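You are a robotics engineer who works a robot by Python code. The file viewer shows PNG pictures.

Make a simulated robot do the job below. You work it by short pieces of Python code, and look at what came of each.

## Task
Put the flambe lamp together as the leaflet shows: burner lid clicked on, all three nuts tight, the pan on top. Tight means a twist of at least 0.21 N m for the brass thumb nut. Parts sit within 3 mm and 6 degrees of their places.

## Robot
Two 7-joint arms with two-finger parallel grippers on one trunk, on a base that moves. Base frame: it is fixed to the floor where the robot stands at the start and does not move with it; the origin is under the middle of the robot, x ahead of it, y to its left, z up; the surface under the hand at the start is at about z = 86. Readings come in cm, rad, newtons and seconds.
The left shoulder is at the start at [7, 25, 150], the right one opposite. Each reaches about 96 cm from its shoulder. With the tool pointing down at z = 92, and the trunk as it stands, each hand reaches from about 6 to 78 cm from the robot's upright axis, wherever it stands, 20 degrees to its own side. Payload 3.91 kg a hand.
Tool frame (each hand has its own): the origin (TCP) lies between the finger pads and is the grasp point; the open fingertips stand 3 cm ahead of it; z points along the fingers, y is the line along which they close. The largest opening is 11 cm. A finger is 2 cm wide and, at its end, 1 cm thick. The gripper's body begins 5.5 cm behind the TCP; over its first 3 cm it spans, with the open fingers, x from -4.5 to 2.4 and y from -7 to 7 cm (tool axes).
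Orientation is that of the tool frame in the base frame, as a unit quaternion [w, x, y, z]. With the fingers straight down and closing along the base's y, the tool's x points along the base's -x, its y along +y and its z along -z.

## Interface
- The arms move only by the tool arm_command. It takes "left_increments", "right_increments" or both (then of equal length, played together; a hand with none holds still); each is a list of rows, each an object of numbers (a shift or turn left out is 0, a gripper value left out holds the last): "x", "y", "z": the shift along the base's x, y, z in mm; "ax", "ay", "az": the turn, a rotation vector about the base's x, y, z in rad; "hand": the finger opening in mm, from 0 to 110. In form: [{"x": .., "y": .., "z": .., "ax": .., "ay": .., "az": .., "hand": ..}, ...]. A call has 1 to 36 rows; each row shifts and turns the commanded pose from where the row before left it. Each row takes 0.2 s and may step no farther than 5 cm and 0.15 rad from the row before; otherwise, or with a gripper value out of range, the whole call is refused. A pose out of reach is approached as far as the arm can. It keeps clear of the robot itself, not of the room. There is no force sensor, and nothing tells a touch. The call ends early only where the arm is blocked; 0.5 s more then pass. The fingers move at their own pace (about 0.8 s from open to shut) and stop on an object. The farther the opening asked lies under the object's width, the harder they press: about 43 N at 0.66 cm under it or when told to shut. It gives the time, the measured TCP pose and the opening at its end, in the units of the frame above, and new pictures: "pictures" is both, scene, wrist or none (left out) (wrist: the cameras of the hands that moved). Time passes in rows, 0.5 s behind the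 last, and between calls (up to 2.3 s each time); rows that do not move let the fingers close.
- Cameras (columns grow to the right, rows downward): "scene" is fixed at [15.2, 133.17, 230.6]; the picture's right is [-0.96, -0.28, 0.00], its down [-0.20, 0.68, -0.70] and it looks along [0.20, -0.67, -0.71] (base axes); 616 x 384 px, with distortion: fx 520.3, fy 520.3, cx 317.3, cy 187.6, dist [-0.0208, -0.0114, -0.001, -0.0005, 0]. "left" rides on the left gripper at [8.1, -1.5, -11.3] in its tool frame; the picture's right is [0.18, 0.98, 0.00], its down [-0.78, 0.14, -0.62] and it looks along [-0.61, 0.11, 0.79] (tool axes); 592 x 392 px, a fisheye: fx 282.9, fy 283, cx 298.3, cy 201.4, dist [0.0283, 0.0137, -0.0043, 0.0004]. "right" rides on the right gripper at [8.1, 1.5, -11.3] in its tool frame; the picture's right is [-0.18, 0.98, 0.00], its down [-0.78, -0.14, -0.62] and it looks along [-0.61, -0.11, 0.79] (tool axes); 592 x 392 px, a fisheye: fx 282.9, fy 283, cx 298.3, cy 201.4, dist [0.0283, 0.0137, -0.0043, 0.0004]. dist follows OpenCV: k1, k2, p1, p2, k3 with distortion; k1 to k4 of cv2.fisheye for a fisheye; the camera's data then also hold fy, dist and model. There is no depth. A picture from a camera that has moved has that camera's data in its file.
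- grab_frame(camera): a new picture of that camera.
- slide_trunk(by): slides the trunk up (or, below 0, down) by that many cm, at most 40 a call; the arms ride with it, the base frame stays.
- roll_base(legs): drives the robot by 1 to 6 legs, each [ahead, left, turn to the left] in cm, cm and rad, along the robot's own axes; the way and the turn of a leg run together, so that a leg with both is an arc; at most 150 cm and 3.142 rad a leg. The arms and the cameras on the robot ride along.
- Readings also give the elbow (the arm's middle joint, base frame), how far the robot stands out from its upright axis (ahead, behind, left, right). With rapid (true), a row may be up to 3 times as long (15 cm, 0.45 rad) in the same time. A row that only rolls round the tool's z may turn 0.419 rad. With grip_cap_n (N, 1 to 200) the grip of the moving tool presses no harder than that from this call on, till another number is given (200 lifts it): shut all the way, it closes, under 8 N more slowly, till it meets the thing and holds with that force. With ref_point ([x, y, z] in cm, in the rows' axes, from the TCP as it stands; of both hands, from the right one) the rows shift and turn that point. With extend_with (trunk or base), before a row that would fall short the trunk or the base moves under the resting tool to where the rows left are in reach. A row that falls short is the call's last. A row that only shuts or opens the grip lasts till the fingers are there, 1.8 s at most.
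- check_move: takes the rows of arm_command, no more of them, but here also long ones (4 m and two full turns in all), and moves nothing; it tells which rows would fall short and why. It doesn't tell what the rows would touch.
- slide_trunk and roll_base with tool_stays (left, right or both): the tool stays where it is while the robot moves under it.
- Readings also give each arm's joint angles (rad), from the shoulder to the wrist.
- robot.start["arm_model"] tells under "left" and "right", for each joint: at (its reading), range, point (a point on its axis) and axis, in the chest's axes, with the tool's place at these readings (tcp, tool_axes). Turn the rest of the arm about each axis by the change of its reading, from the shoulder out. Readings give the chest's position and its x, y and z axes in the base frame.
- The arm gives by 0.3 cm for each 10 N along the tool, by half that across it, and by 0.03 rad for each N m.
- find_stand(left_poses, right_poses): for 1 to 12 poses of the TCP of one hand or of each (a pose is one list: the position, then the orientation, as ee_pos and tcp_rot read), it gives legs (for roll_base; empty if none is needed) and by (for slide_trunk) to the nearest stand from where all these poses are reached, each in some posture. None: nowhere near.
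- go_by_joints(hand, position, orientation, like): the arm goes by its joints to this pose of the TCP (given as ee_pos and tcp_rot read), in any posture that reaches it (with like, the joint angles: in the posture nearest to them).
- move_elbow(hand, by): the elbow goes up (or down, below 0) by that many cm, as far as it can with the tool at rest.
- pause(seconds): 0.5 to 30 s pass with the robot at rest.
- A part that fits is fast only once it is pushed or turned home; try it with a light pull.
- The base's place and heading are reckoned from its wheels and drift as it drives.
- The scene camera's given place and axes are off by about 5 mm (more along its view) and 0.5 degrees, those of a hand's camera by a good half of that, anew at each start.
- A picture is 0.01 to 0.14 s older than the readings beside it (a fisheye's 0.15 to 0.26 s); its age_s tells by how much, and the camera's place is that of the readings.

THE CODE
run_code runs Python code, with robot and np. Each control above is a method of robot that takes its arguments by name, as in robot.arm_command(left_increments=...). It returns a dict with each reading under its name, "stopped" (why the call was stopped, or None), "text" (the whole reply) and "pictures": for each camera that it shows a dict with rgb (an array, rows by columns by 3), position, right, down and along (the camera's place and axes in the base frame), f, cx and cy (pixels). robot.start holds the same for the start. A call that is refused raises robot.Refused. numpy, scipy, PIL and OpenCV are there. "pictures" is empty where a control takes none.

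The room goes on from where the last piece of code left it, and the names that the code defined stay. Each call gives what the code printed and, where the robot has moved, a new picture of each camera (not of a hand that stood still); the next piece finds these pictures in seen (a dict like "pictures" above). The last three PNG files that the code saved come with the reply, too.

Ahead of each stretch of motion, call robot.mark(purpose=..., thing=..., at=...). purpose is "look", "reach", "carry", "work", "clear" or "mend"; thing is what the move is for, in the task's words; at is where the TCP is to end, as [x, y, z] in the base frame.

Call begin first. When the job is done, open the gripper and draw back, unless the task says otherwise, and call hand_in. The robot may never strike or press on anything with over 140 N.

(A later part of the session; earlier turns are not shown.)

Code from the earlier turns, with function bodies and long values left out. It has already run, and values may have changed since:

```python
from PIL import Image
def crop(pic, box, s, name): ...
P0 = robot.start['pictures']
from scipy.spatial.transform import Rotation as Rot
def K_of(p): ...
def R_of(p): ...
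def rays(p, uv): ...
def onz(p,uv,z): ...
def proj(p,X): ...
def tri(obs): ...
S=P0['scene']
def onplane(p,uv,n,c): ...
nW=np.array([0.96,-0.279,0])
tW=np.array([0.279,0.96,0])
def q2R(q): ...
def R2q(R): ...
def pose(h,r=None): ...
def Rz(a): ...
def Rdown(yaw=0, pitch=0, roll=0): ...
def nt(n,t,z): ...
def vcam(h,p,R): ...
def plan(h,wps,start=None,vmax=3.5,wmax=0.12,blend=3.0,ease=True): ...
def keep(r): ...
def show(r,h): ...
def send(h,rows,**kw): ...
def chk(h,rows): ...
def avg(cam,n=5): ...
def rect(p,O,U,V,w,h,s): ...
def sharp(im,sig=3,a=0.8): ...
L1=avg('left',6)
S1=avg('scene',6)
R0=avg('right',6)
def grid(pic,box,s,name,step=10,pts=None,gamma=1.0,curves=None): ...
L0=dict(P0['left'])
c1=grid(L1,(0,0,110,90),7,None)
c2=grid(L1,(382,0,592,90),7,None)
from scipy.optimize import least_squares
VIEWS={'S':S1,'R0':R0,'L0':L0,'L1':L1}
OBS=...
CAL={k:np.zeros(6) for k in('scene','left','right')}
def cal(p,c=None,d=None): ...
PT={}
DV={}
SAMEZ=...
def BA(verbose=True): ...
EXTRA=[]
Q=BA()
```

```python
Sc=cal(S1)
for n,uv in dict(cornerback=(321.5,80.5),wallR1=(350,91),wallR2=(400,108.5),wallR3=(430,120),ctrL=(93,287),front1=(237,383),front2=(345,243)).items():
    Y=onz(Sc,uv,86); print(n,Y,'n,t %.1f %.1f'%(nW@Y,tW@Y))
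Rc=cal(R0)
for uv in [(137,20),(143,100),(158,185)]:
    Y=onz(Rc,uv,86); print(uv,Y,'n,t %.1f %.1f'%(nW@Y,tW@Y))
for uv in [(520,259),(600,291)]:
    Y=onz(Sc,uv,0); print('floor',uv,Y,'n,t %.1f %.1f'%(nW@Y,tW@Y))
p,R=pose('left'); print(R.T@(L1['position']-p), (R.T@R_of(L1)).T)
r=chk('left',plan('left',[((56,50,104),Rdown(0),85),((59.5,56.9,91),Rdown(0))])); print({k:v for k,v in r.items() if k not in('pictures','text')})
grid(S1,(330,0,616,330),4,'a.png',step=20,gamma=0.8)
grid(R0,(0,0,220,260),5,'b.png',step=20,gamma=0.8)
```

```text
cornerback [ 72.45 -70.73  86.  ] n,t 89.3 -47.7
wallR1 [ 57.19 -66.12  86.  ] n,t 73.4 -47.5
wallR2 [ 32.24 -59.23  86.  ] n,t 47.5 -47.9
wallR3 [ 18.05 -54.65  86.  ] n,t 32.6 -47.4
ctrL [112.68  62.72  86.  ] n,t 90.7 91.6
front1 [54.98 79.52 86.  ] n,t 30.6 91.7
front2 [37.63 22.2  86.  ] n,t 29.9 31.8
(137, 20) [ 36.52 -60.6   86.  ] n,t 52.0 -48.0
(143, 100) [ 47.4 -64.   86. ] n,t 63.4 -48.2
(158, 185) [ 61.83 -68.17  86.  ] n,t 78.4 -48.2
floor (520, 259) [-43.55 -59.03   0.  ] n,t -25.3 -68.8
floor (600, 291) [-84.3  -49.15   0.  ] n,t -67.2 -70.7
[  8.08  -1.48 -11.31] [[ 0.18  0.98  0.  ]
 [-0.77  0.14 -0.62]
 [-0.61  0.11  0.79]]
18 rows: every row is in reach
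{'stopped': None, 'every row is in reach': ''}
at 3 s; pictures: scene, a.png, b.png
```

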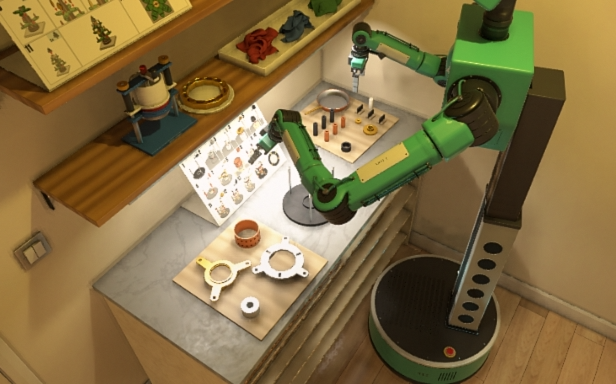

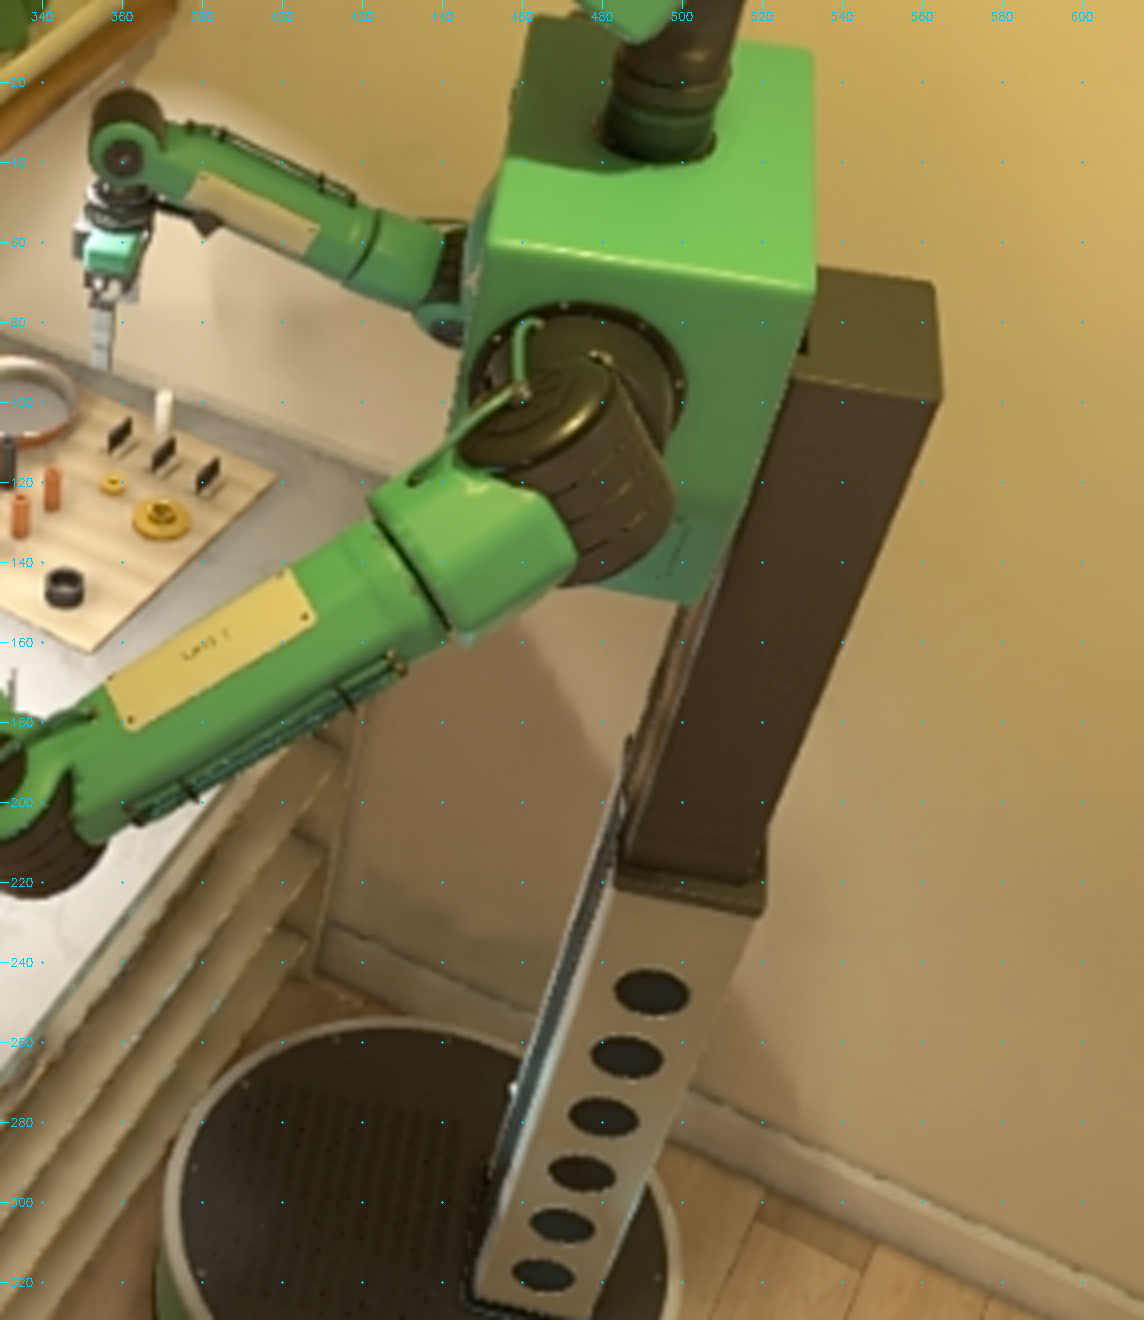

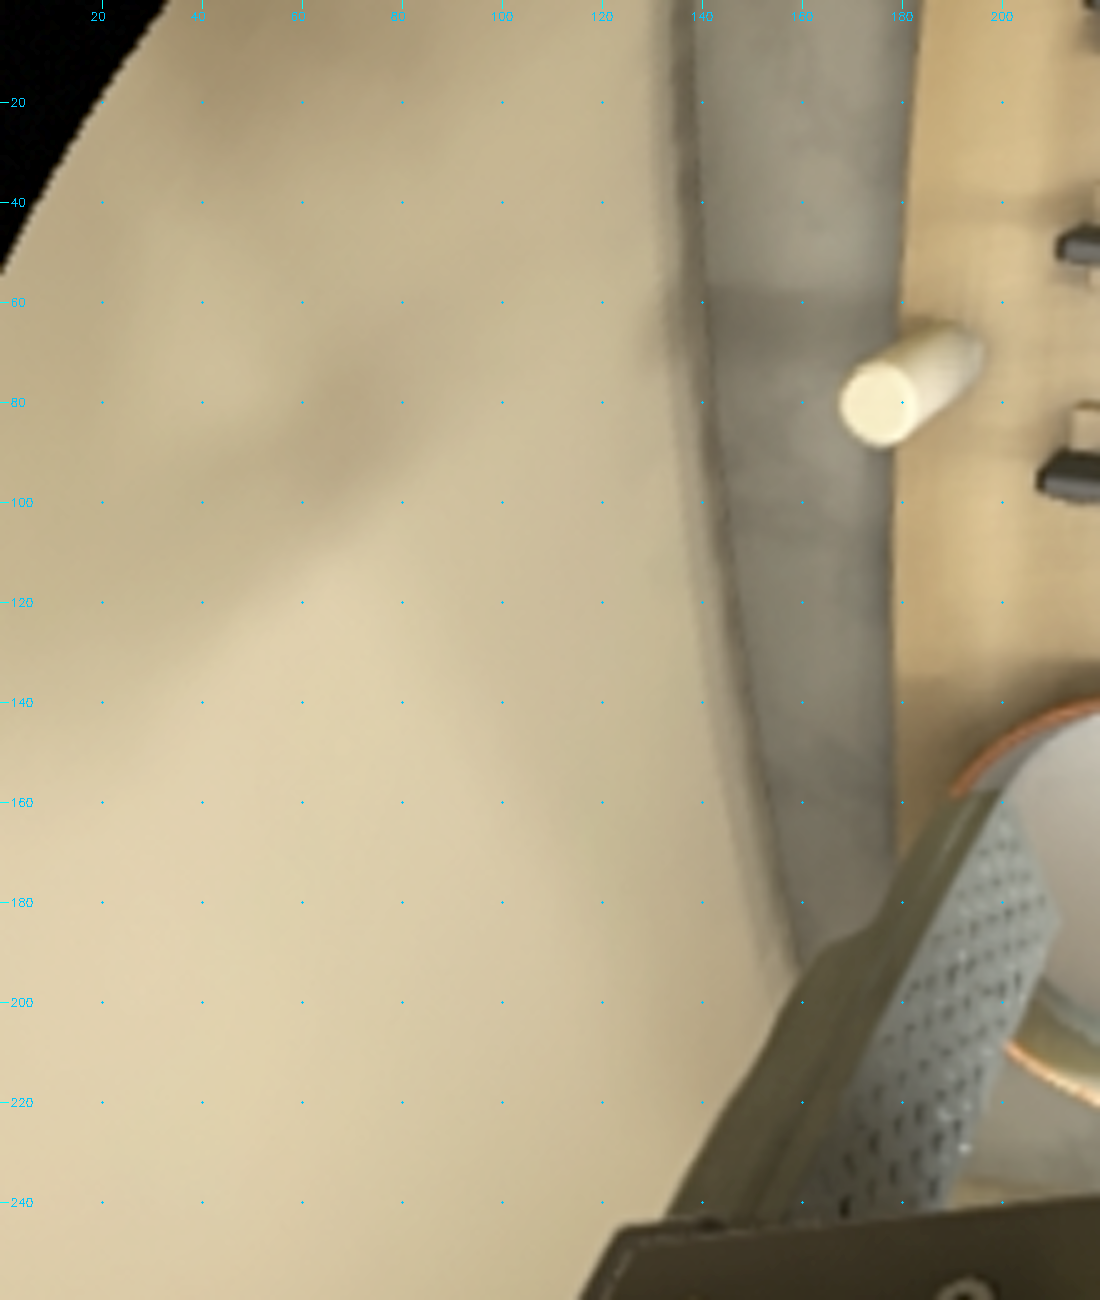

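```python
pts=[(371.2,300),(430,254.5),(500.5,317.5),(392,264),(470,266)]
for z in (15,20,25,30):
    Y=onz(Sc,pts,z); print(z,np.hypot(Y[:,0],Y[:,1]))
for uv,z in [((408.7,243.7),0),((520,283),0),((400,230),12)]:
    Y=onz(Sc,uv,z); print(uv,Y,'n,t %.1f %.1f'%(nW@Y,tW@Y))
X=onplane(Sc,(34,182),nW,90.7); print('shelf back-left',X)
for uv in [(100,221),(200,143),(300,62)]:
    Y=onz(Sc,uv,X[2]); print(uv,'n,t %.1f %.1f'%(nW@Y,tW@Y))
a=np.linspace(0,2*np.pi,120)
cur=[proj(Sc,np.c_[29*np.cos(a),29*np.sin(a),a*0+z]) for z in (0,20)]
cur.append(proj(Sc,[nt(31,t,0) for t in range(-48,90,2)]))
grid(S1,(230,200,520,384),5,'a.png',step=20,gamma=0.7,curves=cur)
```

```text
15 [28.41 37.22 32.99 34.23 38.45]
20 [28.03 33.36 31.14 31.43 34.6 ]
25 [28.   29.51 29.58 28.84 30.79]
30 [28.32 25.7  28.36 26.51 27.02]
(408.7, 243.7) [ 16.66 -52.96   0.  ] n,t 30.8 -46.2
(520, 283) [-43.85 -43.01   0.  ] n,t -30.1 -53.5
(400, 230) [ 22.62 -51.29  12.  ] n,t 36.0 -42.9
shelf back-left [112.7   62.69 135.03]
(100, 221) n,t 65.6 91.5
(200, 143) n,t 64.1 56.9
(300, 62) n,t 63.1 7.9
at 3 s; pictures: a.png
```

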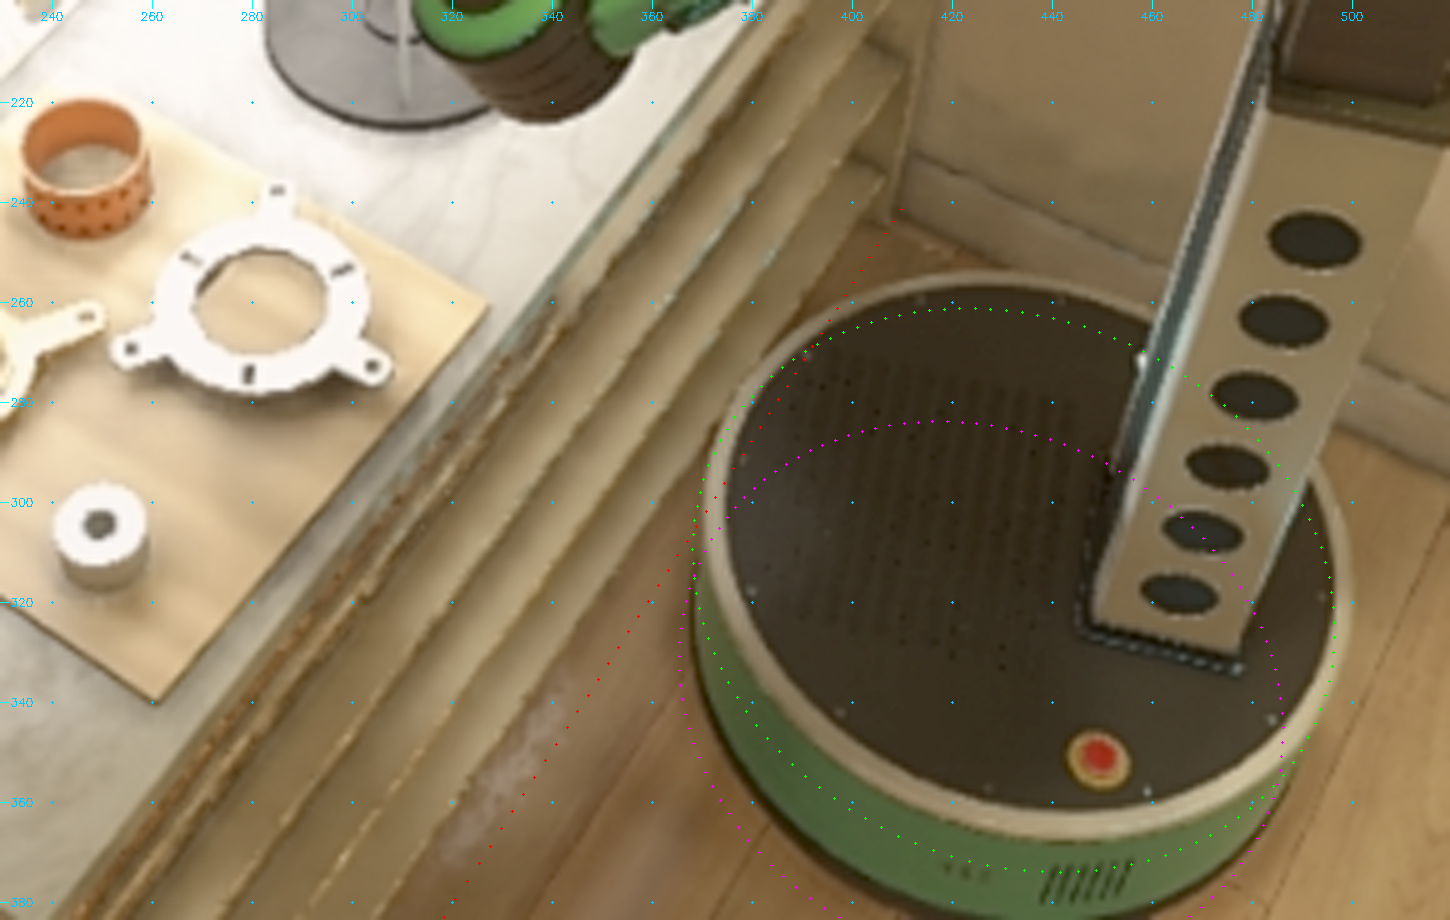

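```python
robot.mark(purpose='reach',thing='burner tank',at=[59.5,56.9,91.5])
r=keep(robot.roll_base(legs=[[2.8,11.7,0]]))
print(r['text'])
R1=avg('right',4); L2=avg('left',4)
grid(R1,(0,0,592,260),2.6,'a.png',step=20)
grid(L2,(0,0,592,260),2.6,'b.png',step=20)
```

```text
time: 4.8
left_ee_pos: [72.75, 23.06, 113.52]
left_tcp_rot: [0.281, 0.135, 0.949, -0.038]
left_gripper_width: 11.02
left_joint angles: [0.96, 0.527, -1.215, 1.571, 0.668, -1.141, 0.744]
left_elbow: [39.5, 54.94, 129.84]
right_ee_pos: [52.02, -29.98, 111.4]
right_tcp_rot: [-0.001, 0.0, 1.0, 0.0]
right_gripper_width: 11.01
right_joint angles: [0.171, 0.559, 0.003, 1.873, 0.609, -1.993, 0.171]
right_elbow: [17.83, -34.7, 117.03]
trunk travel left (down, up): [-93.4, 0.6]
robot x, y, heading: [2.79, 11.68, 0.003]
stands out: [74.1, 29.0, 51.7, 53.8]
chest position: [3.28, 11.55, 149.87]
chest axes: [[1.0, -0.0003, -0.0037], [0.0003, 1.0, 0.0], [0.0037, 0.0, 1.0]]
at 5 s; pictures: scene, right, left, a.png, b.png
```

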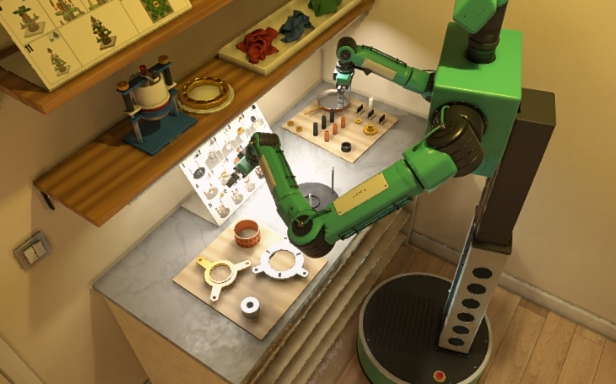

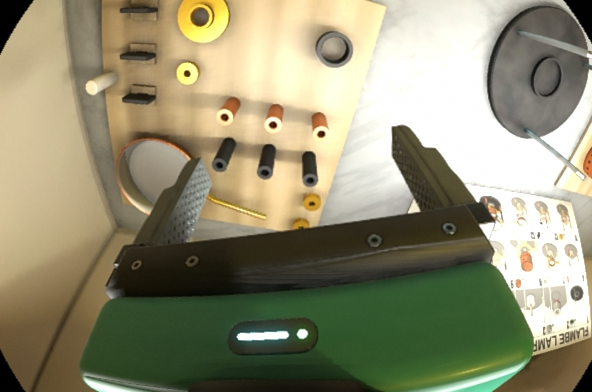

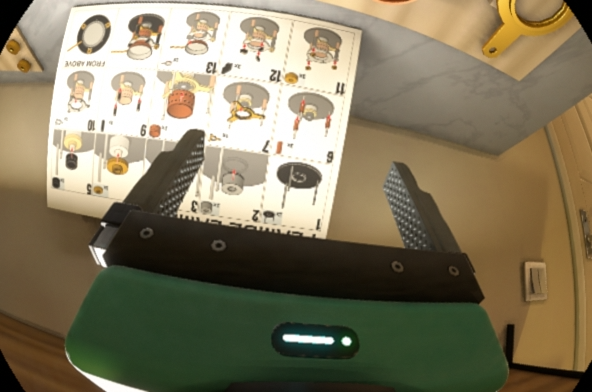

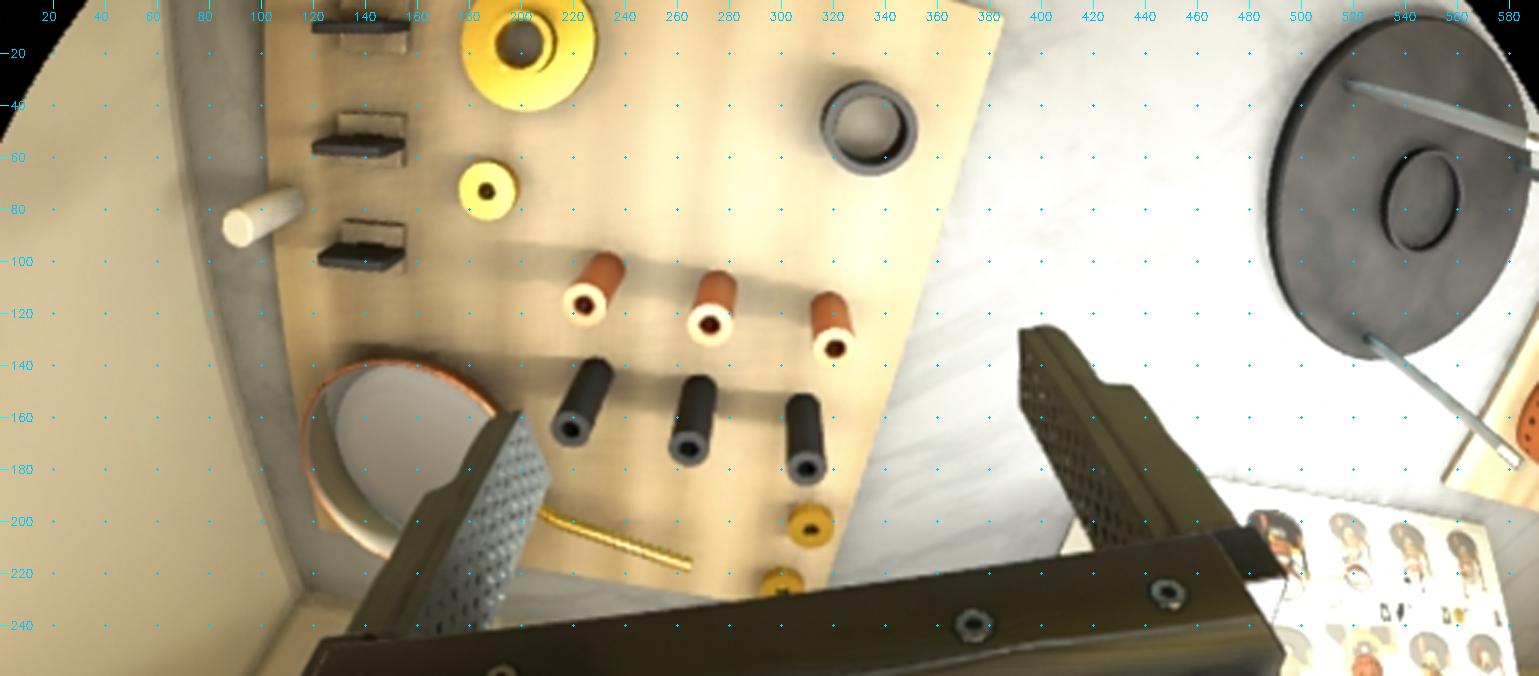

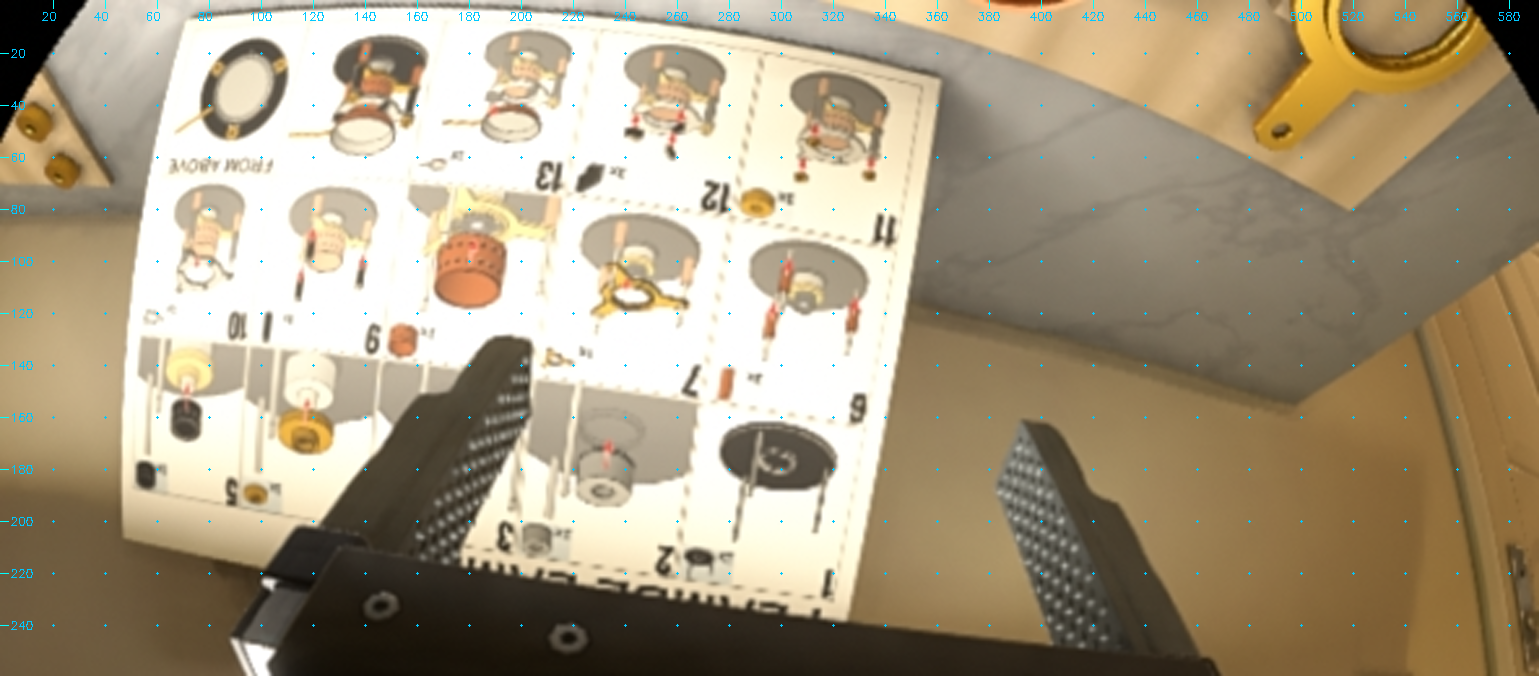

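```python
YAW=-15
RY=Rdown(YAW)
robot.mark(purpose='reach',thing='burner tank',at=[59.5,56.9,91.5])
r=send('left',plan('left',[((61,50,107),Rdown(YAW,8),85),((59.5,56.9,100),RY)],blend=6))
L3=avg('left',4)
p,R=pose('left'); print(R.T@(L3['position']-p))
grid(L3,(0,0,592,260),2.6,'a.png',step=20,pts=proj(cal(L3),[PT[n] for n in ('tank','th1','ts1','ts2','sp1','lFL','Ab','Bb','Cb','At')]))
```

```text
left t 8.0 pos [ 59.44  57.05 100.04] rv vs down [ -0.34   0.11 -15.06] grip 8.51 stopped None
   joints [0.787, 0.984, -1.223, 1.393, 1.211, -1.183, 0.138] elbow [27.34, 68.59, 133.36] chest [3.24, 11.63, 149.9]
[  8.06  -1.51 -11.06]
at 8 s; pictures: scene, left, a.png
```

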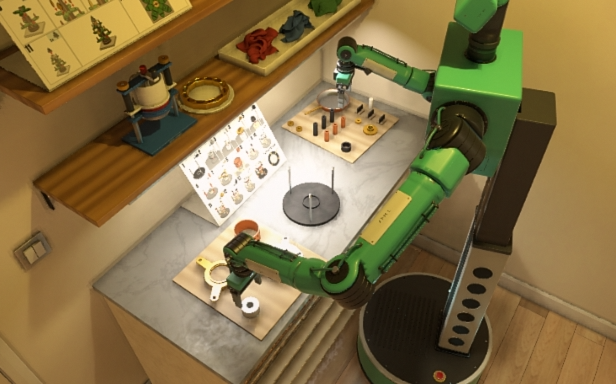

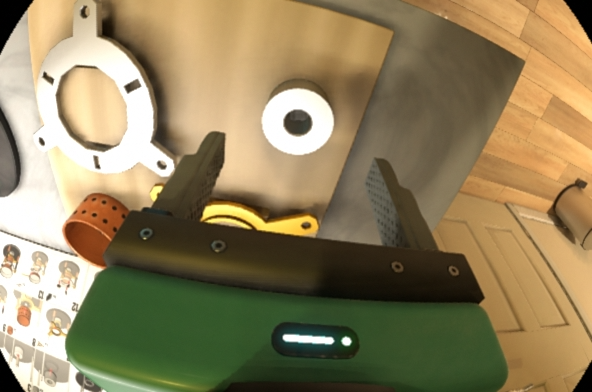

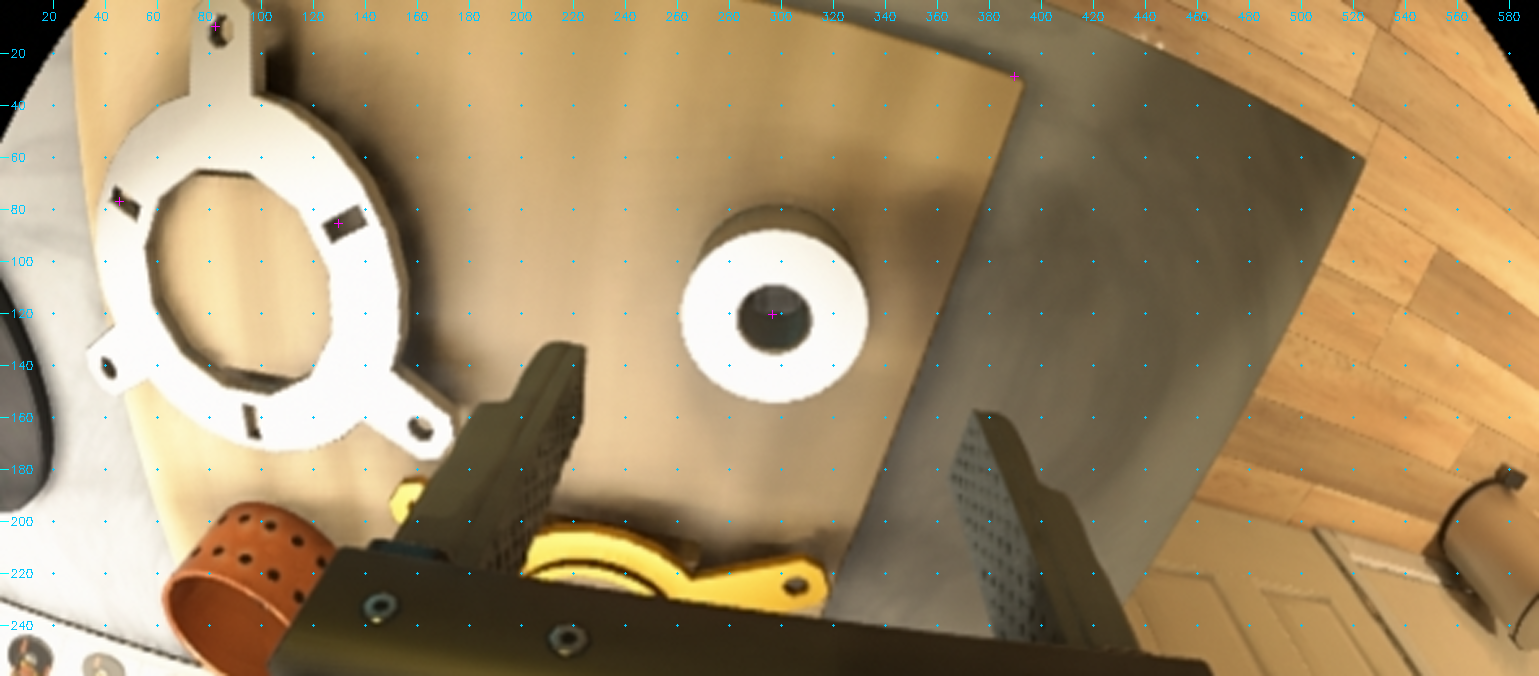

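```python
from scipy.ndimage import map_coordinates, gaussian_filter
def circ(C,r,a0=0,a1=360,n=72):
    a=np.radians(np.linspace(a0,a1,n,endpoint=(a1-a0)<360)); return np.array(C,float)+r*np.c_[np.cos(a),np.sin(a),0*a]
def edges(p,uv,nrm,w=3.0,sign=0,minc=4,ch=None):
    im=p['rgb'].astype(float)
    s=np.arange(-w-1,w+1.01,0.25); out=[]
    U=uv[:,0,None]+s*nrm[:,0,None]; Vv=uv[:,1,None]+s*nrm[:,1,None]
    prof=np.stack([map_coordinates(im[...,k],[Vv,U],order=3,mode='nearest') for k in range(3)],-1)
    g=(prof[:,4:]-prof[:,:-4]); ss=s[2:-2]
    if ch is not None: m=g@np.array(ch,float); m=np.abs(m) if sign==0 else m*sign
    else: m=np.linalg.norm(g,axis=-1)/1.73 if sign==0 else g.mean(-1)*sign
    for i in range(len(uv)):
        j=np.argmax(m[i])
        if j==0 or j==len(ss)-1 or m[i,j]<minc or not(1<uv[i,0]<im.shape[1]-2 and 1<uv[i,1]<im.shape[0]-2): continue
        a,b,c=m[i,j-1:j+2]; o=0.5*(a-c)/(a-2*b+c-1e-9)*0.25
        out.append(uv[i]+(ss[j]+o)*nrm[i])
    return np.array(out).reshape(-1,2)
def circ_edges(c,C,r,arcs=((0,360),),w=3,sign=0,n=72,**k):
    E=[]
    for a0,a1 in arcs:
        m=max(4,int(n*(a1-a0)/360)); uv=proj(c,circ(C,r,a0,a1,m)); t=proj(c,circ(C,r,a0+.5,a1+.5,m))-uv
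        nr=np.c_[t[:,1],-t[:,0]]; nr/=np.linalg.norm(nr,axis=1)[:,None]
        o=proj(c,circ(C,r*1.02,a0,a1,m))-uv; nr*=np.sign((nr*o).sum(1))[:,None]
        E.append(edges(c,uv,nr,w,sign,**k))
    return np.concatenate(E)
def fitcirc(c,C,r,arcs=((0,360),),w=3,sign=0,fixr=False,it=3,**k):
    """circle in the level plane z=C[2]; sign>0: brighter outside"""
    C=np.array(C,float)
    for i in range(it):
        E=circ_edges(c,C,r,arcs,w if i==0 else min(w,2),sign,**k); X=onz(c,E,C[2])[:,:2]
        f=lambda x:np.linalg.norm(X-x[:2],axis=1)-(r if fixr else x[2])
        s=least_squares(f,[C[0],C[1],r],loss='cauchy',f_scale=0.03); C[:2]=s.x[:2]; r=r if fixr else s.x[2]
    return C,r,E,np.median(np.abs(s.fun))
def hole(p,uv,z,r,w=2.5,sign=1,**k):
    """pixel of the centre of a round hole or disc near uv, at about height z"""
    c=cal(p); C,rr,E,e=fitcirc(c,onz(c,uv,z),r,w=w,sign=sign,**k); u=proj(c,C)[0]
    return tuple(u.round(2)),round(float(rr),3),round(float(e),3),len(E)
c=cal(L3)
print(fitcirc(c,PT['tank'],2.85,w=4,sign=-1)[:2],fitcirc(c,PT['tank'],1.15,w=4,sign=1)[:2])
for n,uv,z,rr in [('tank',(297.3,122),90.3,1.15),('th1',(84.5,11.8),89.15,.5),('th2',(161.4,164),89.15,.5),('th3',(41.7,141),89.15,.5),('sp3',(305.5,224.8),89.1,.5)]:
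    print('L3',n,hole(L3,uv,z,rr))
for n,rr in dict(cu1=.5,cu2=.5,cu3=.5,bk1=.5,bk2=.5,bk3=.5,nut3=.45,lid=1.15).items():
    print(n,'R1',hole(R1,proj(cal(R1),PT[n])[0],PT[n][2],rr,w=3), 'R0',hole(R0,proj(cal(R0),PT[n])[0],PT[n][2],rr) if n!='cu1' else '')
for v in (R0,R1):
    print('collar',hole(v,proj(cal(v),PT['collar'])[0],89.1,1.6,w=2,sign=1,arcs=((-40,120),)), hole(v,proj(cal(v),PT['collar'])[0],89.1,2.0,w=2,sign=0), 'wick',hole(v,proj(cal(v),PT['wick'])[0],92.3,.95,w=3,sign=-1))
grid(R1,(480,0,592,200),7,'a.png',gamma=1.3)
grid(L3,(20,0,200,200),7,'b.png',gamma=1.3)
c1=grid(L2,(0,10,60,90),8,None); c2=grid(L2,(470,0,592,80),8,None); c3=grid(L2,(330,0,390,80),8,None)
Image.fromarray(np.concatenate([c1,c3,c2],1)).save('c.png')
```

```text
(array([59.7 , 56.9 , 90.27]), np.float64(2.8328844919075427)) (array([59.69, 56.91, 90.27]), np.float64(1.1300911432971072))
L3 tank ((np.float64(297.4), np.float64(122.65)), 1.128, 0.008, 72)
L3 th1 ((np.float64(84.9), np.float64(11.57)), 0.512, 0.017, 71)
L3 th2 ((np.float64(161.36), np.float64(164.58)), 0.504, 0.015, 69)
L3 th3 ((np.float64(41.38), np.float64(141.34)), 0.468, 0.02, 72)
L3 sp3 ((np.float64(305.74), np.float64(225.16)), 0.515, 0.011, 72)
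cu1 R1 ((np.float64(320.81), np.float64(133.79)), 0.458, 0.01, 72) R0 
cu2 R1 ((np.float64(272.6), np.float64(124.54)), 0.451, 0.009, 72) R0 ((np.float64(374.74), np.float64(132.06)), 0.459, 0.009, 72)
cu3 R1 ((np.float64(224.21), np.float64(116.95)), 0.46, 0.007, 72) R0 ((np.float64(328.74), np.float64(121.69)), 0.462, 0.009, 72)
bk1 R1 ((np.float64(310.93), np.float64(181.69)), 0.733, 0.051, 66) R0 ((np.float64(401.04), np.float64(185.7)), 0.455, 0.019, 70)
bk2 R1 ((np.float64(264.68), np.float64(174.42)), 0.735, 0.027, 66) R0 ((np.float64(361.05), np.float64(177.73)), 0.459, 0.007, 72)
bk3 R1 ((np.float64(219.97), np.float64(166.74)), 0.728, 0.058, 66) R0 ((np.float64(317.35), np.float64(169.49)), 0.451, 0.019, 72)
nut3 R1 ((np.float64(186.67), np.float64(73.19)), 0.44, 0.008, 72) R0 ((np.float64(284.34), np.float64(73.48)), 0.427, 0.008, 72)
lid R1 ((np.float64(199.29), np.float64(16.46)), 1.14, 0.01, 72) R0 ((np.float64(306.94), np.float64(16.74)), 1.127, 0.01, 72)
collar ((np.float64(432.7), np.float64(65.01)), 1.588, 0.007, 32) ((np.float64(432.6), np.float64(64.82)), 2.1, 0.012, 70) wick ((np.float64(175.47), np.float64(80.41)), 0.958, 0.018, 71)
collar ((np.float64(338.13), np.float64(50.63)), 1.695, 0.039, 30) ((np.float64(334.31), np.float64(49.57)), 2.116, 0.019, 72) wick ((np.float64(91.09), np.float64(87.43)), 0.959, 0.015, 70)
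at 8 s; pictures: a.png, b.png, c.png
```

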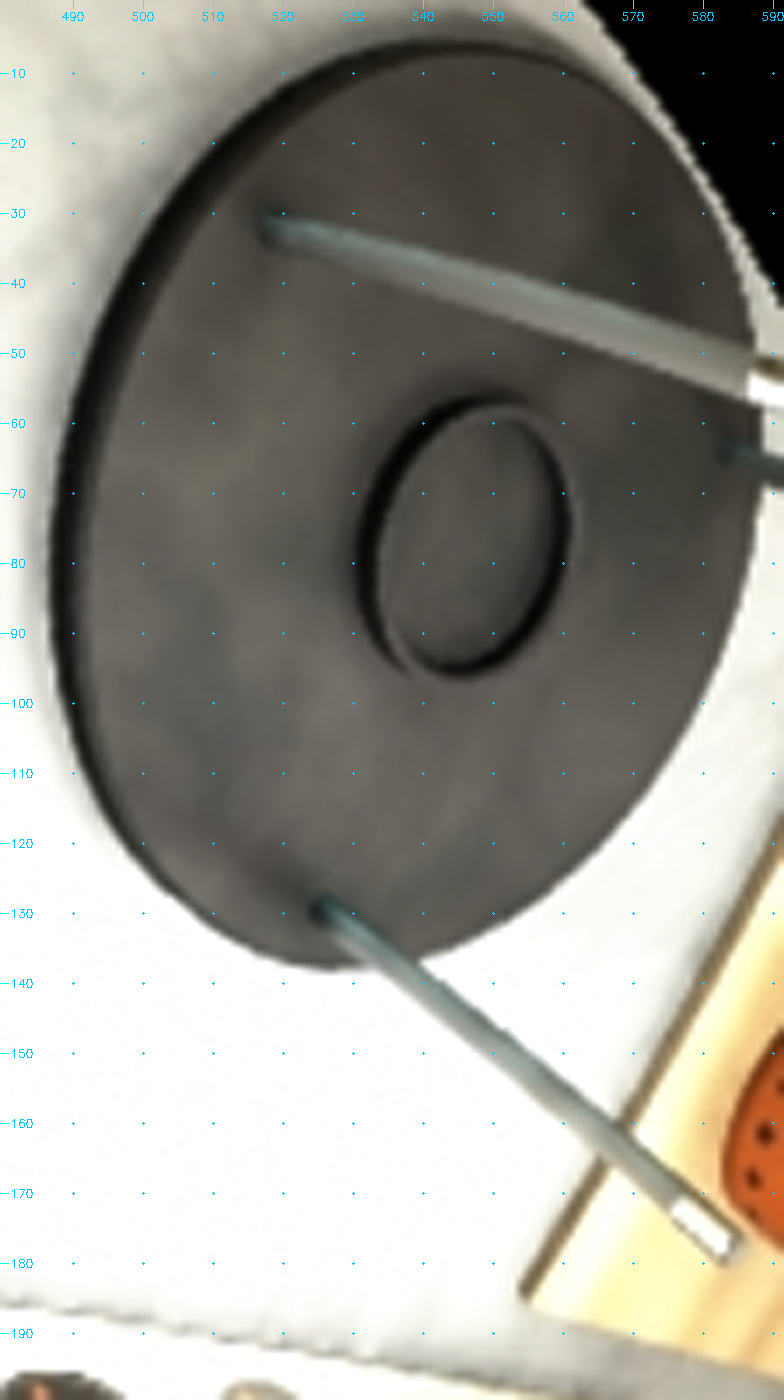

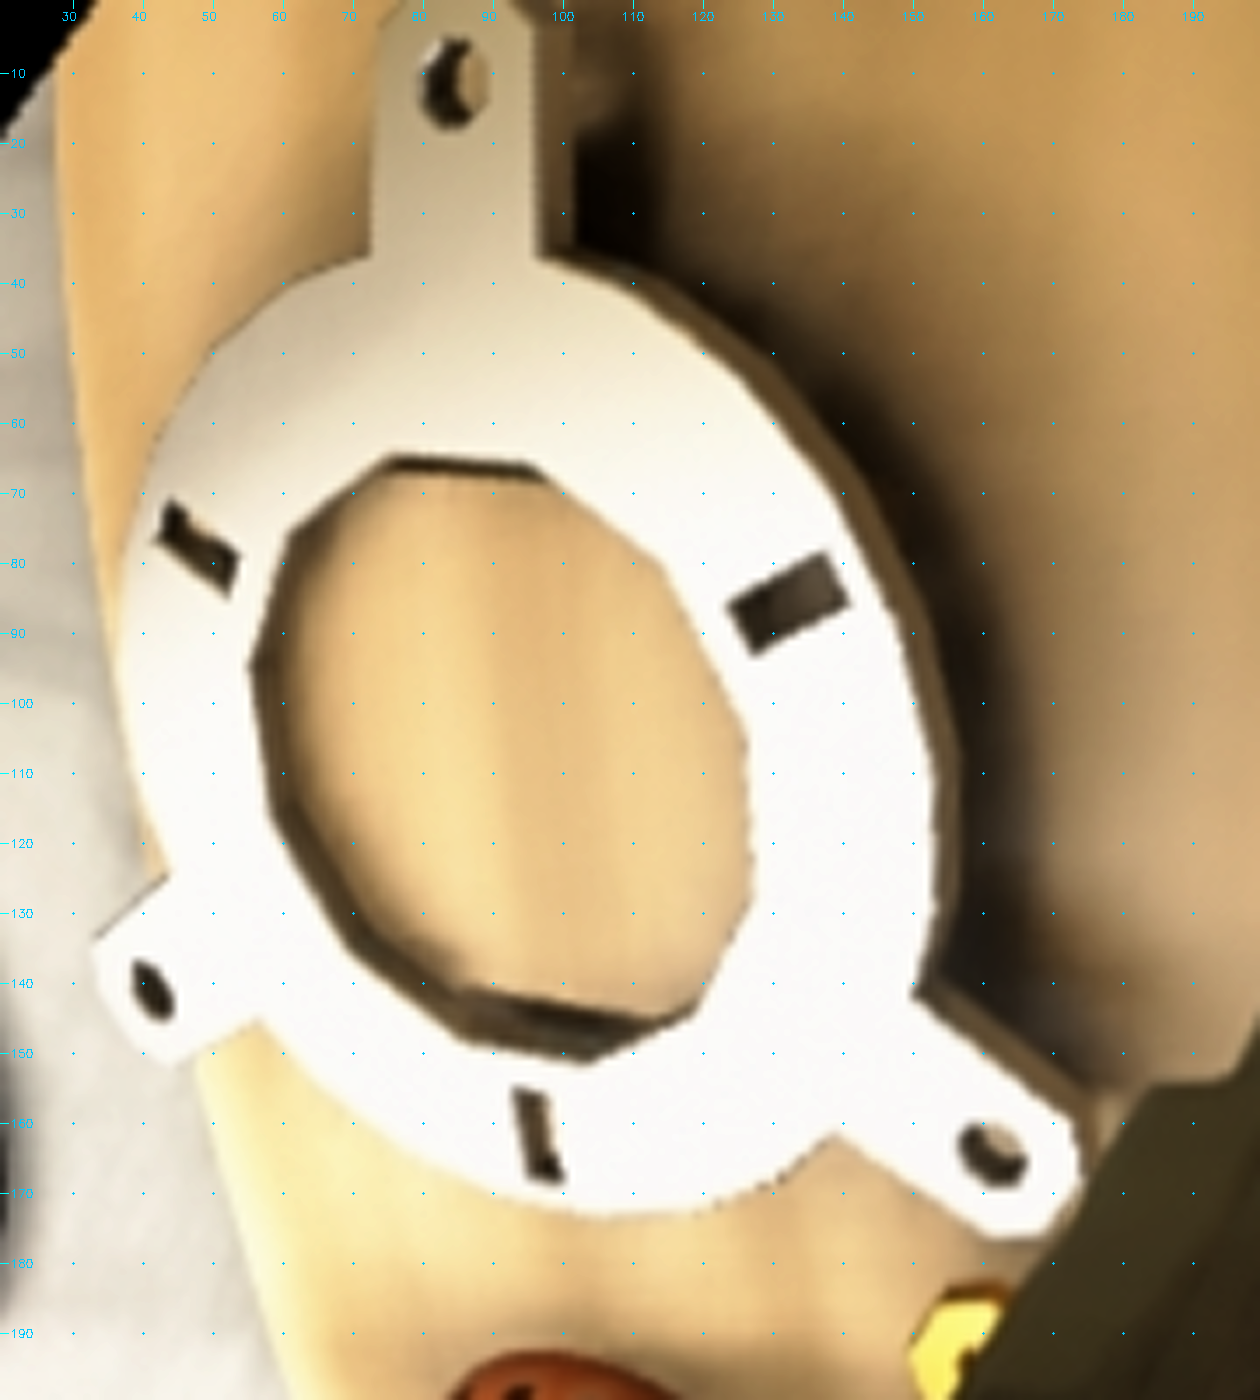

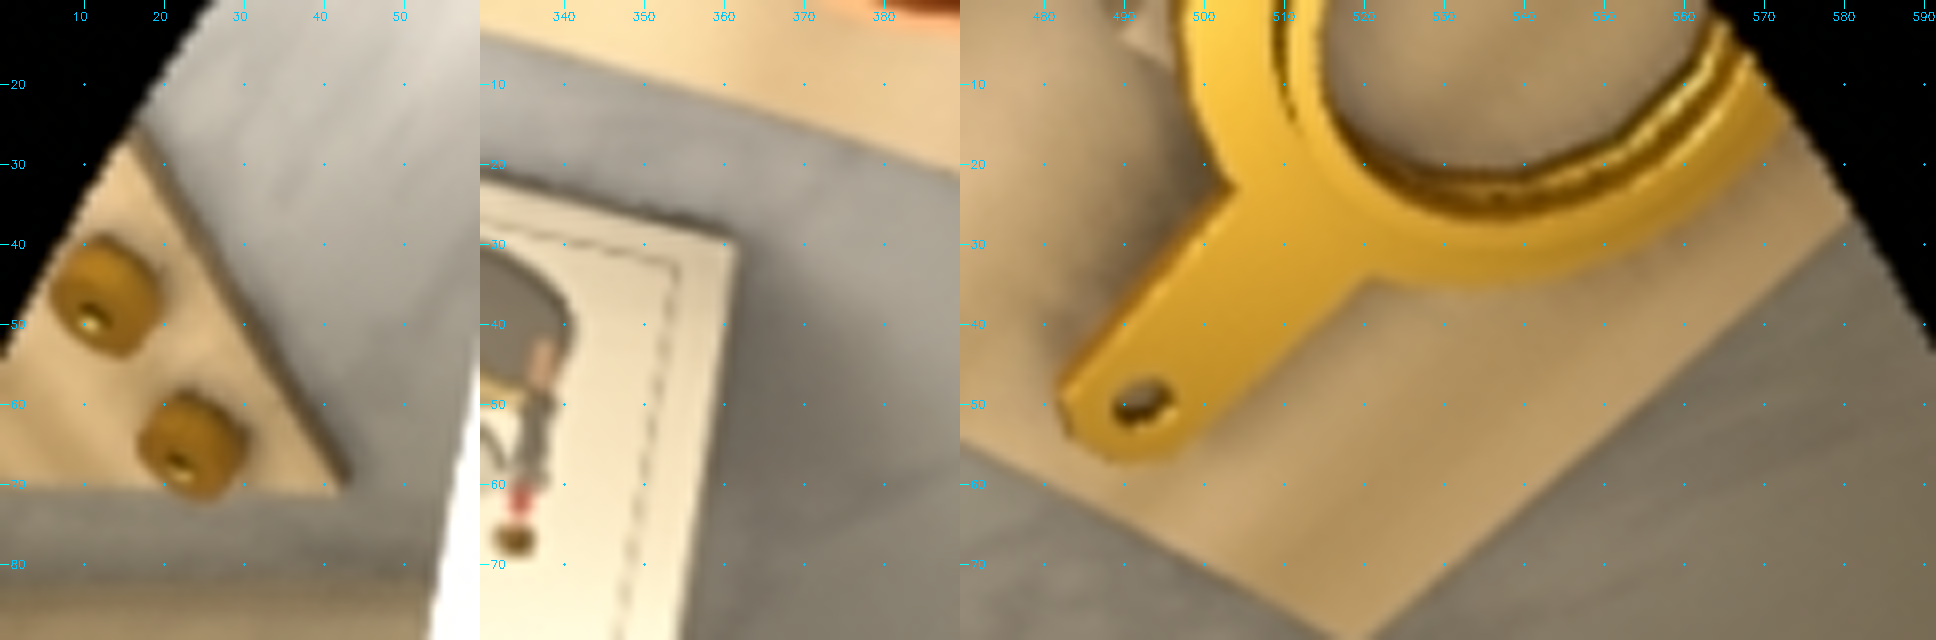

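```python
def H(p,uv,z,r,**k):
    u,rr,e,n=hole(p,uv,z,r,**k)
    if abs(rr-r)>0.12 or e>0.035: print('poor fit',uv,u,rr,e,n)
    return (float(u[0]),float(u[1]))
for v in ('R0','L0','L1'): VIEWS[v]['old']=True
VIEWS.update(R1=R1,L2=L2,L3=L3)
OBS['R0'].update(cu2=(374.74,132.06),cu3=(328.74,121.69),bk1=(401.04,185.7),bk2=(361.05,177.73),bk3=(317.35,169.49),nut3=(284.34,73.48),lid=(306.94,16.74),collar=(432.6,64.85),wick=(175.47,80.41))
OBS['R1']=dict(cu1=(320.81,133.79),cu2=(272.6,124.54),cu3=(224.21,116.95),nut3=(186.67,73.19),lid=(199.29,16.46),wick=(91.09,87.43),collar=H(R1,(334,49.5),89.1,2.1,w=1.5,sign=0),
   bk1=H(R1,(309.8,179.6),92.87,.46,w=1.5),bk2=H(R1,(264.4,172.3),92.87,.46,w=1.5),bk3=H(R1,(219,164.5),92.87,.46,w=1.5),nut1=H(R1,(311.6,203.2),88.2,.43,w=1.5),Cb=(518.6,32.3),Bb=(526.2,129.6),Bt=(584.0,178.0),Ab=(583.6,63.8))
OBS['S'].update(Bt=(289.0,166.6),th2=(255.8,269.2),th3=(285.0,237.6),ts3=(267.8,251.2),sp3=(213.7,297.1),lBL=(172.8,279.6))
OBS['L2']=dict(nut1=(11.2,49.0),nut2=(22.0,67.5),leaf=(361.7,29.8),sp1=(492.5,49.9),lBL=(519.2,80.2))
OBS['L3']=dict(tank=(297.4,122.65),th1=(84.9,11.57),th2=(161.36,164.58),th3=(41.38,141.34),sp3=(305.74,225.16),ts1=(47.9,78.0),ts2=(132.2,85.8),ts3=(96.3,161.8),lFL=(393.3,31.0))
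SAMEZ=[['cu1','cu2','cu3'],['bk1','bk2','bk3'],['nut1','nut2','nut3'],['rFL','rBL','lFR','lFL','lBL'],['Ab','Bb','Cb'],['At','Bt','Ct'],['th1','th2','th3','ts1','ts2','ts3'],['sp1','sp2','sp3']]
DR=np.zeros(3); SIG={}
def drift(c,dr):
    M=Rot.from_rotvec([0,0,dr[2]]).as_matrix(); q=dict(c)
    q.update(position=M@c['position']+[dr[0],dr[1],0],right=M@c['right'],down=M@c['down'],along=M@c['along']); return q
def eq(Q,a,b,c):
    if not all(n in Q for n in (a,b,c)): return []
    d=np.array([np.linalg.norm((Q[i]-Q[j])[:2]) for i,j in((a,b),(b,c),(c,a))]); return (d-d.mean())/0.01
EXTRA=[lambda Q,C:eq(Q,'Ab','Bb','Cb'),lambda Q,C:eq(Q,'th1','th2','th3'),
       lambda Q,C:np.concatenate([(Q[k+'t']-Q[k+'b'])[:2]/0.01 for k in 'ABC' if k+'t' in Q])]
def BA(verbose=True):
    global DR
    names=sorted({n for o in OBS.values() for n in o if sum(n in oo for oo in OBS.values())>=2})
    for n in names:
        if n not in PT: PT[n]=tri([(cal(VIEWS[v]),o[n]) for v,o in OBS.items() if n in o])[0]
    hv=[v for v in OBS if 'hand' in VIEWS[v]]; ck=list(CAL)
    x0=np.r_[np.concatenate([CAL[k] for k in ck]),np.concatenate([DV.get(v,np.zeros(6)) for v in hv]),np.concatenate([PT[n] for n in names]),DR]
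    def un(x):
        C={k:x[6*i:6*i+6] for i,k in enumerate(ck)}; D={v:x[18+6*i:24+6*i] for i,v in enumerate(hv)}
        Q=dict(zip(names,x[18+6*len(hv):-3].reshape(-1,3))); return C,D,Q,x[-3:]
    def res(x,split=False):
        C,D,Q,dr=un(x); out=[]; det={}
        for v,o in OBS.items():
            c=cal(VIEWS[v],C[VIEWS[v].get('hand','scene')],D.get(v)); ns=[n for n in o if n in Q]
            if VIEWS[v].get('old'): c=drift(c,dr)
            if not ns: continue
            e=proj(c,[Q[n] for n in ns])-np.array([o[n] for n in ns]); det[v]=dict(zip(ns,e)); out.append(e.ravel()/(0.3 if v[0]=='S' else 0.35))
        for k in ck: out.append(C[k]/(np.r_[.5,.5,.8,.009,.009,.009] if k=='scene' else np.r_[.25,.25,.35,.005,.005,.005]))
        for v in hv: out.append(D[v]/np.r_[.07,.07,.07,.002,.002,.002])
        out.append(dr/[.4,.4,.008])
        for g in SAMEZ:
            z=np.array([Q[n][2] for n in g if n in Q])
            if len(z)>1: out.append((z-z.mean())/0.02)
        out+= [np.atleast_1d(f(Q,C)) for f in EXTRA]
        return det if split else np.concatenate(out)
    s=least_squares(res,x0,loss='soft_l1',f_scale=2.0,x_scale='jac',max_nfev=25); C,D,Q,DR=un(s.x); CAL.update(C); PT.update(Q); DV.update(D)
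    if verbose:
        sd=np.sqrt(np.diag(np.linalg.pinv(s.jac.T@s.jac)))
        for i,k in enumerate(ck): print(k,C[k][:3],np.degrees(C[k][3:]),'sd',sd[6*i:6*i+3],np.degrees(sd[6*i+3:6*i+6]))
        print('drift',DR[:2],np.degrees(DR[2]))
        for v,d in res(s.x,True).items():
            if d: print(v,'rms %.2f'%np.sqrt(np.mean(np.square(list(d.values())))),{n:e.round(1).tolist() for n,e in d.items() if np.abs(e).max()>0.8}, *((D[v][:3],np.degrees(D[v][3:])) if v in D else ''))
    return Q
def cv(v):
    c=cal(VIEWS[v],None,DV.get(v)); return drift(c,DR) if VIEWS[v].get('old') else c
import time; t0=time.time(); Q=BA(); print(time.time()-t0)
for n,x in Q.items(): print(n,x,end='; ')
print(); print('centre',(Q['Ab']+Q['Bb']+Q['Cb'])/3, np.linalg.norm(Q['Ab']-Q['Bb'])/3**.5, np.linalg.norm(Q['th1']-Q['th2'])/3**.5)
```

```text
scene [ 0.16 -0.17 -0.73] [-0.65 -0.06  0.31] sd [0.39 0.38 0.52] [0.11 0.12 0.14]
left [ 0.14 -0.19 -0.04] [-0.08 -0.31 -0.27] sd [0.2  0.16 0.17] [0.15 0.13 0.1 ]
right [-0.14  0.08 -0.06] [-0.09 -0.18 -0.14] sd [0.21 0.17 0.19] [0.16 0.16 0.14]
drift [-0.02 -0.15] -0.1074092306618786
S rms 0.28 {'lFR': [0.1, -1.1]}
R0 rms 0.09 {} [-0.02 -0.06 -0.  ] [-0.06  0.02  0.04]
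L0 rms 0.24 {} [ 0.01  0.04 -0.02] [ 0.06 -0.07  0.04]
L1 rms 0.13 {} [ 0.01  0.01 -0.04] [ 0.07  0.04 -0.01]
R1 rms 0.19 {} [0.03 0.05 0.01] [ 0.02 -0.03 -0.04]
L2 rms 0.18 {} [-0.01 -0.02 -0.  ] [-0.06  0.02 -0.  ]
L3 rms 0.14 {} [-0.01 -0.02  0.05] [-0.11  0.01 -0.03]
6.594287633895874
Ab [51.99 16.58 87.01]; At [ 52.    16.58 101.15]; Bb [63.37  5.38 87.03]; Bt [ 63.37   5.38 101.12]; Cb [47.98  1.13 87.03]; bk1 [ 64.01 -30.73  92.68]; bk2 [ 61.86 -36.16  92.69]; bk3 [ 59.67 -41.57  92.69]; collar [ 49.14 -25.36  88.91]; cu1 [ 58.38 -28.49  91.56]; cu2 [ 56.2  -33.9   91.56]; cu3 [ 54.05 -39.32  91.56]; lBL [88.88 53.01 86.33]; lFL [52.99 65.39 86.33]; lFR [41.39 31.48 86.32]; leaf [83.16 27.35 86.22]; lid [ 41.95 -39.78  88.53]; nut1 [ 71.48 -31.52  88.  ]; nut2 [ 76.15 -34.04  88.  ]; nut3 [ 48.24 -43.63  88.01]; rBL [ 79.86 -32.42  86.33]; rFL [ 44.72 -18.09  86.32]; sp1 [82.39 44.53 88.59]; sp3 [71.93 56.67 88.59]; tank [59.6  56.86 90.05]; th1 [47.06 40.15 88.87]; th2 [62.81 43.21 88.88]; th3 [57.59 28.04 88.88]; ts1 [51.38 33.26 88.88]; ts2 [54.69 42.93 88.87]; ts3 [61.43 35.18 88.88]; wick [ 45.25 -55.56  91.78]; 
centre [54.45  7.69 87.02] 9.219390255145344 9.263933970088337
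at 8 s; pictures: none, as the robot has not moved
```

```python
def tcam(h,c=None):
    """camera in the tool frame"""
    q=dict(P0[h]); q['hand']=h
    s=1 if h=='left' else -1
    M=NOMR[h]; q.update(position=np.array([8.1,-1.5*s,-11.3]),right=M[:,0],down=M[:,1],along=M[:,2]); return cal(q,c)
# nominal mount rotation, from all the readings so far
NOMR={}
for h,vs in dict(left=('L0','L1','L2','L3'),right=('R0','R1')).items():
    Ms=[VIEWS[v]['tcp'][1].T@R_of(VIEWS[v]) for v in vs]; m=Rot.from_matrix(Ms).mean(); NOMR[h]=m.as_matrix()
    print(h,[np.degrees((m.inv()*Rot.from_matrix(M)).as_rotvec()).round(2).tolist() for M in Ms]); print(np.array2string(NOMR[h].T,precision=4))
    print([ (VIEWS[v]['tcp'][1].T@(VIEWS[v]['position']-VIEWS[v]['tcp'][0])).round(2).tolist() for v in vs])
def tips(h,g): return proj(tcam(h),[[x,y*g/2,z] for y in(-1,1) for x in(-1,1) for z in (3,0)])
a=grid(L2,(150,115,230,215),8,None,pts=tips('left',11.02),gamma=.6); b=grid(L2,(370,145,450,245),8,None,pts=tips('left',11.02),gamma=.6)
Image.fromarray(np.concatenate([a,b],1)).save('a.png')
a=grid(L3,(170,115,250,215),8,None,pts=tips('left',8.51),gamma=.6); b=grid(L3,(350,145,430,245),8,None,pts=tips('left',8.51),gamma=.6)
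Image.fromarray(np.concatenate([a,b],1)).save('b.png')
a=grid(R1,(150,145,230,245),8,None,pts=tips('right',11.01),gamma=.6); b=grid(R1,(370,115,450,215),8,None,pts=tips('right',11.01),gamma=.6)
Image.fromarray(np.concatenate([a,b],1)).save('c.png')
```

```text
left [[0.03, 0.0, -0.04], [-0.02, -0.13, -0.13], [0.02, -0.02, -0.01], [-0.03, 0.15, 0.19]]
[[ 0.1774  0.9841  0.0004]
 [-0.7753  0.14   -0.6158]
 [-0.6061  0.109   0.7879]]
[[8.19, -1.56, -11.29], [8.08, -1.48, -11.31], [8.09, -1.3, -11.25], [8.06, -1.51, -11.06]]
right [[-0.04, 0.04, 0.03], [0.04, -0.04, -0.03]]
[[-0.178   0.984   0.0003]
 [-0.7752 -0.14   -0.616 ]
 [-0.6062 -0.1099  0.7877]]
[[8.03, 1.57, -11.3], [7.96, 1.61, -11.2]]
at 8 s; pictures: a.png, b.png, c.png
```

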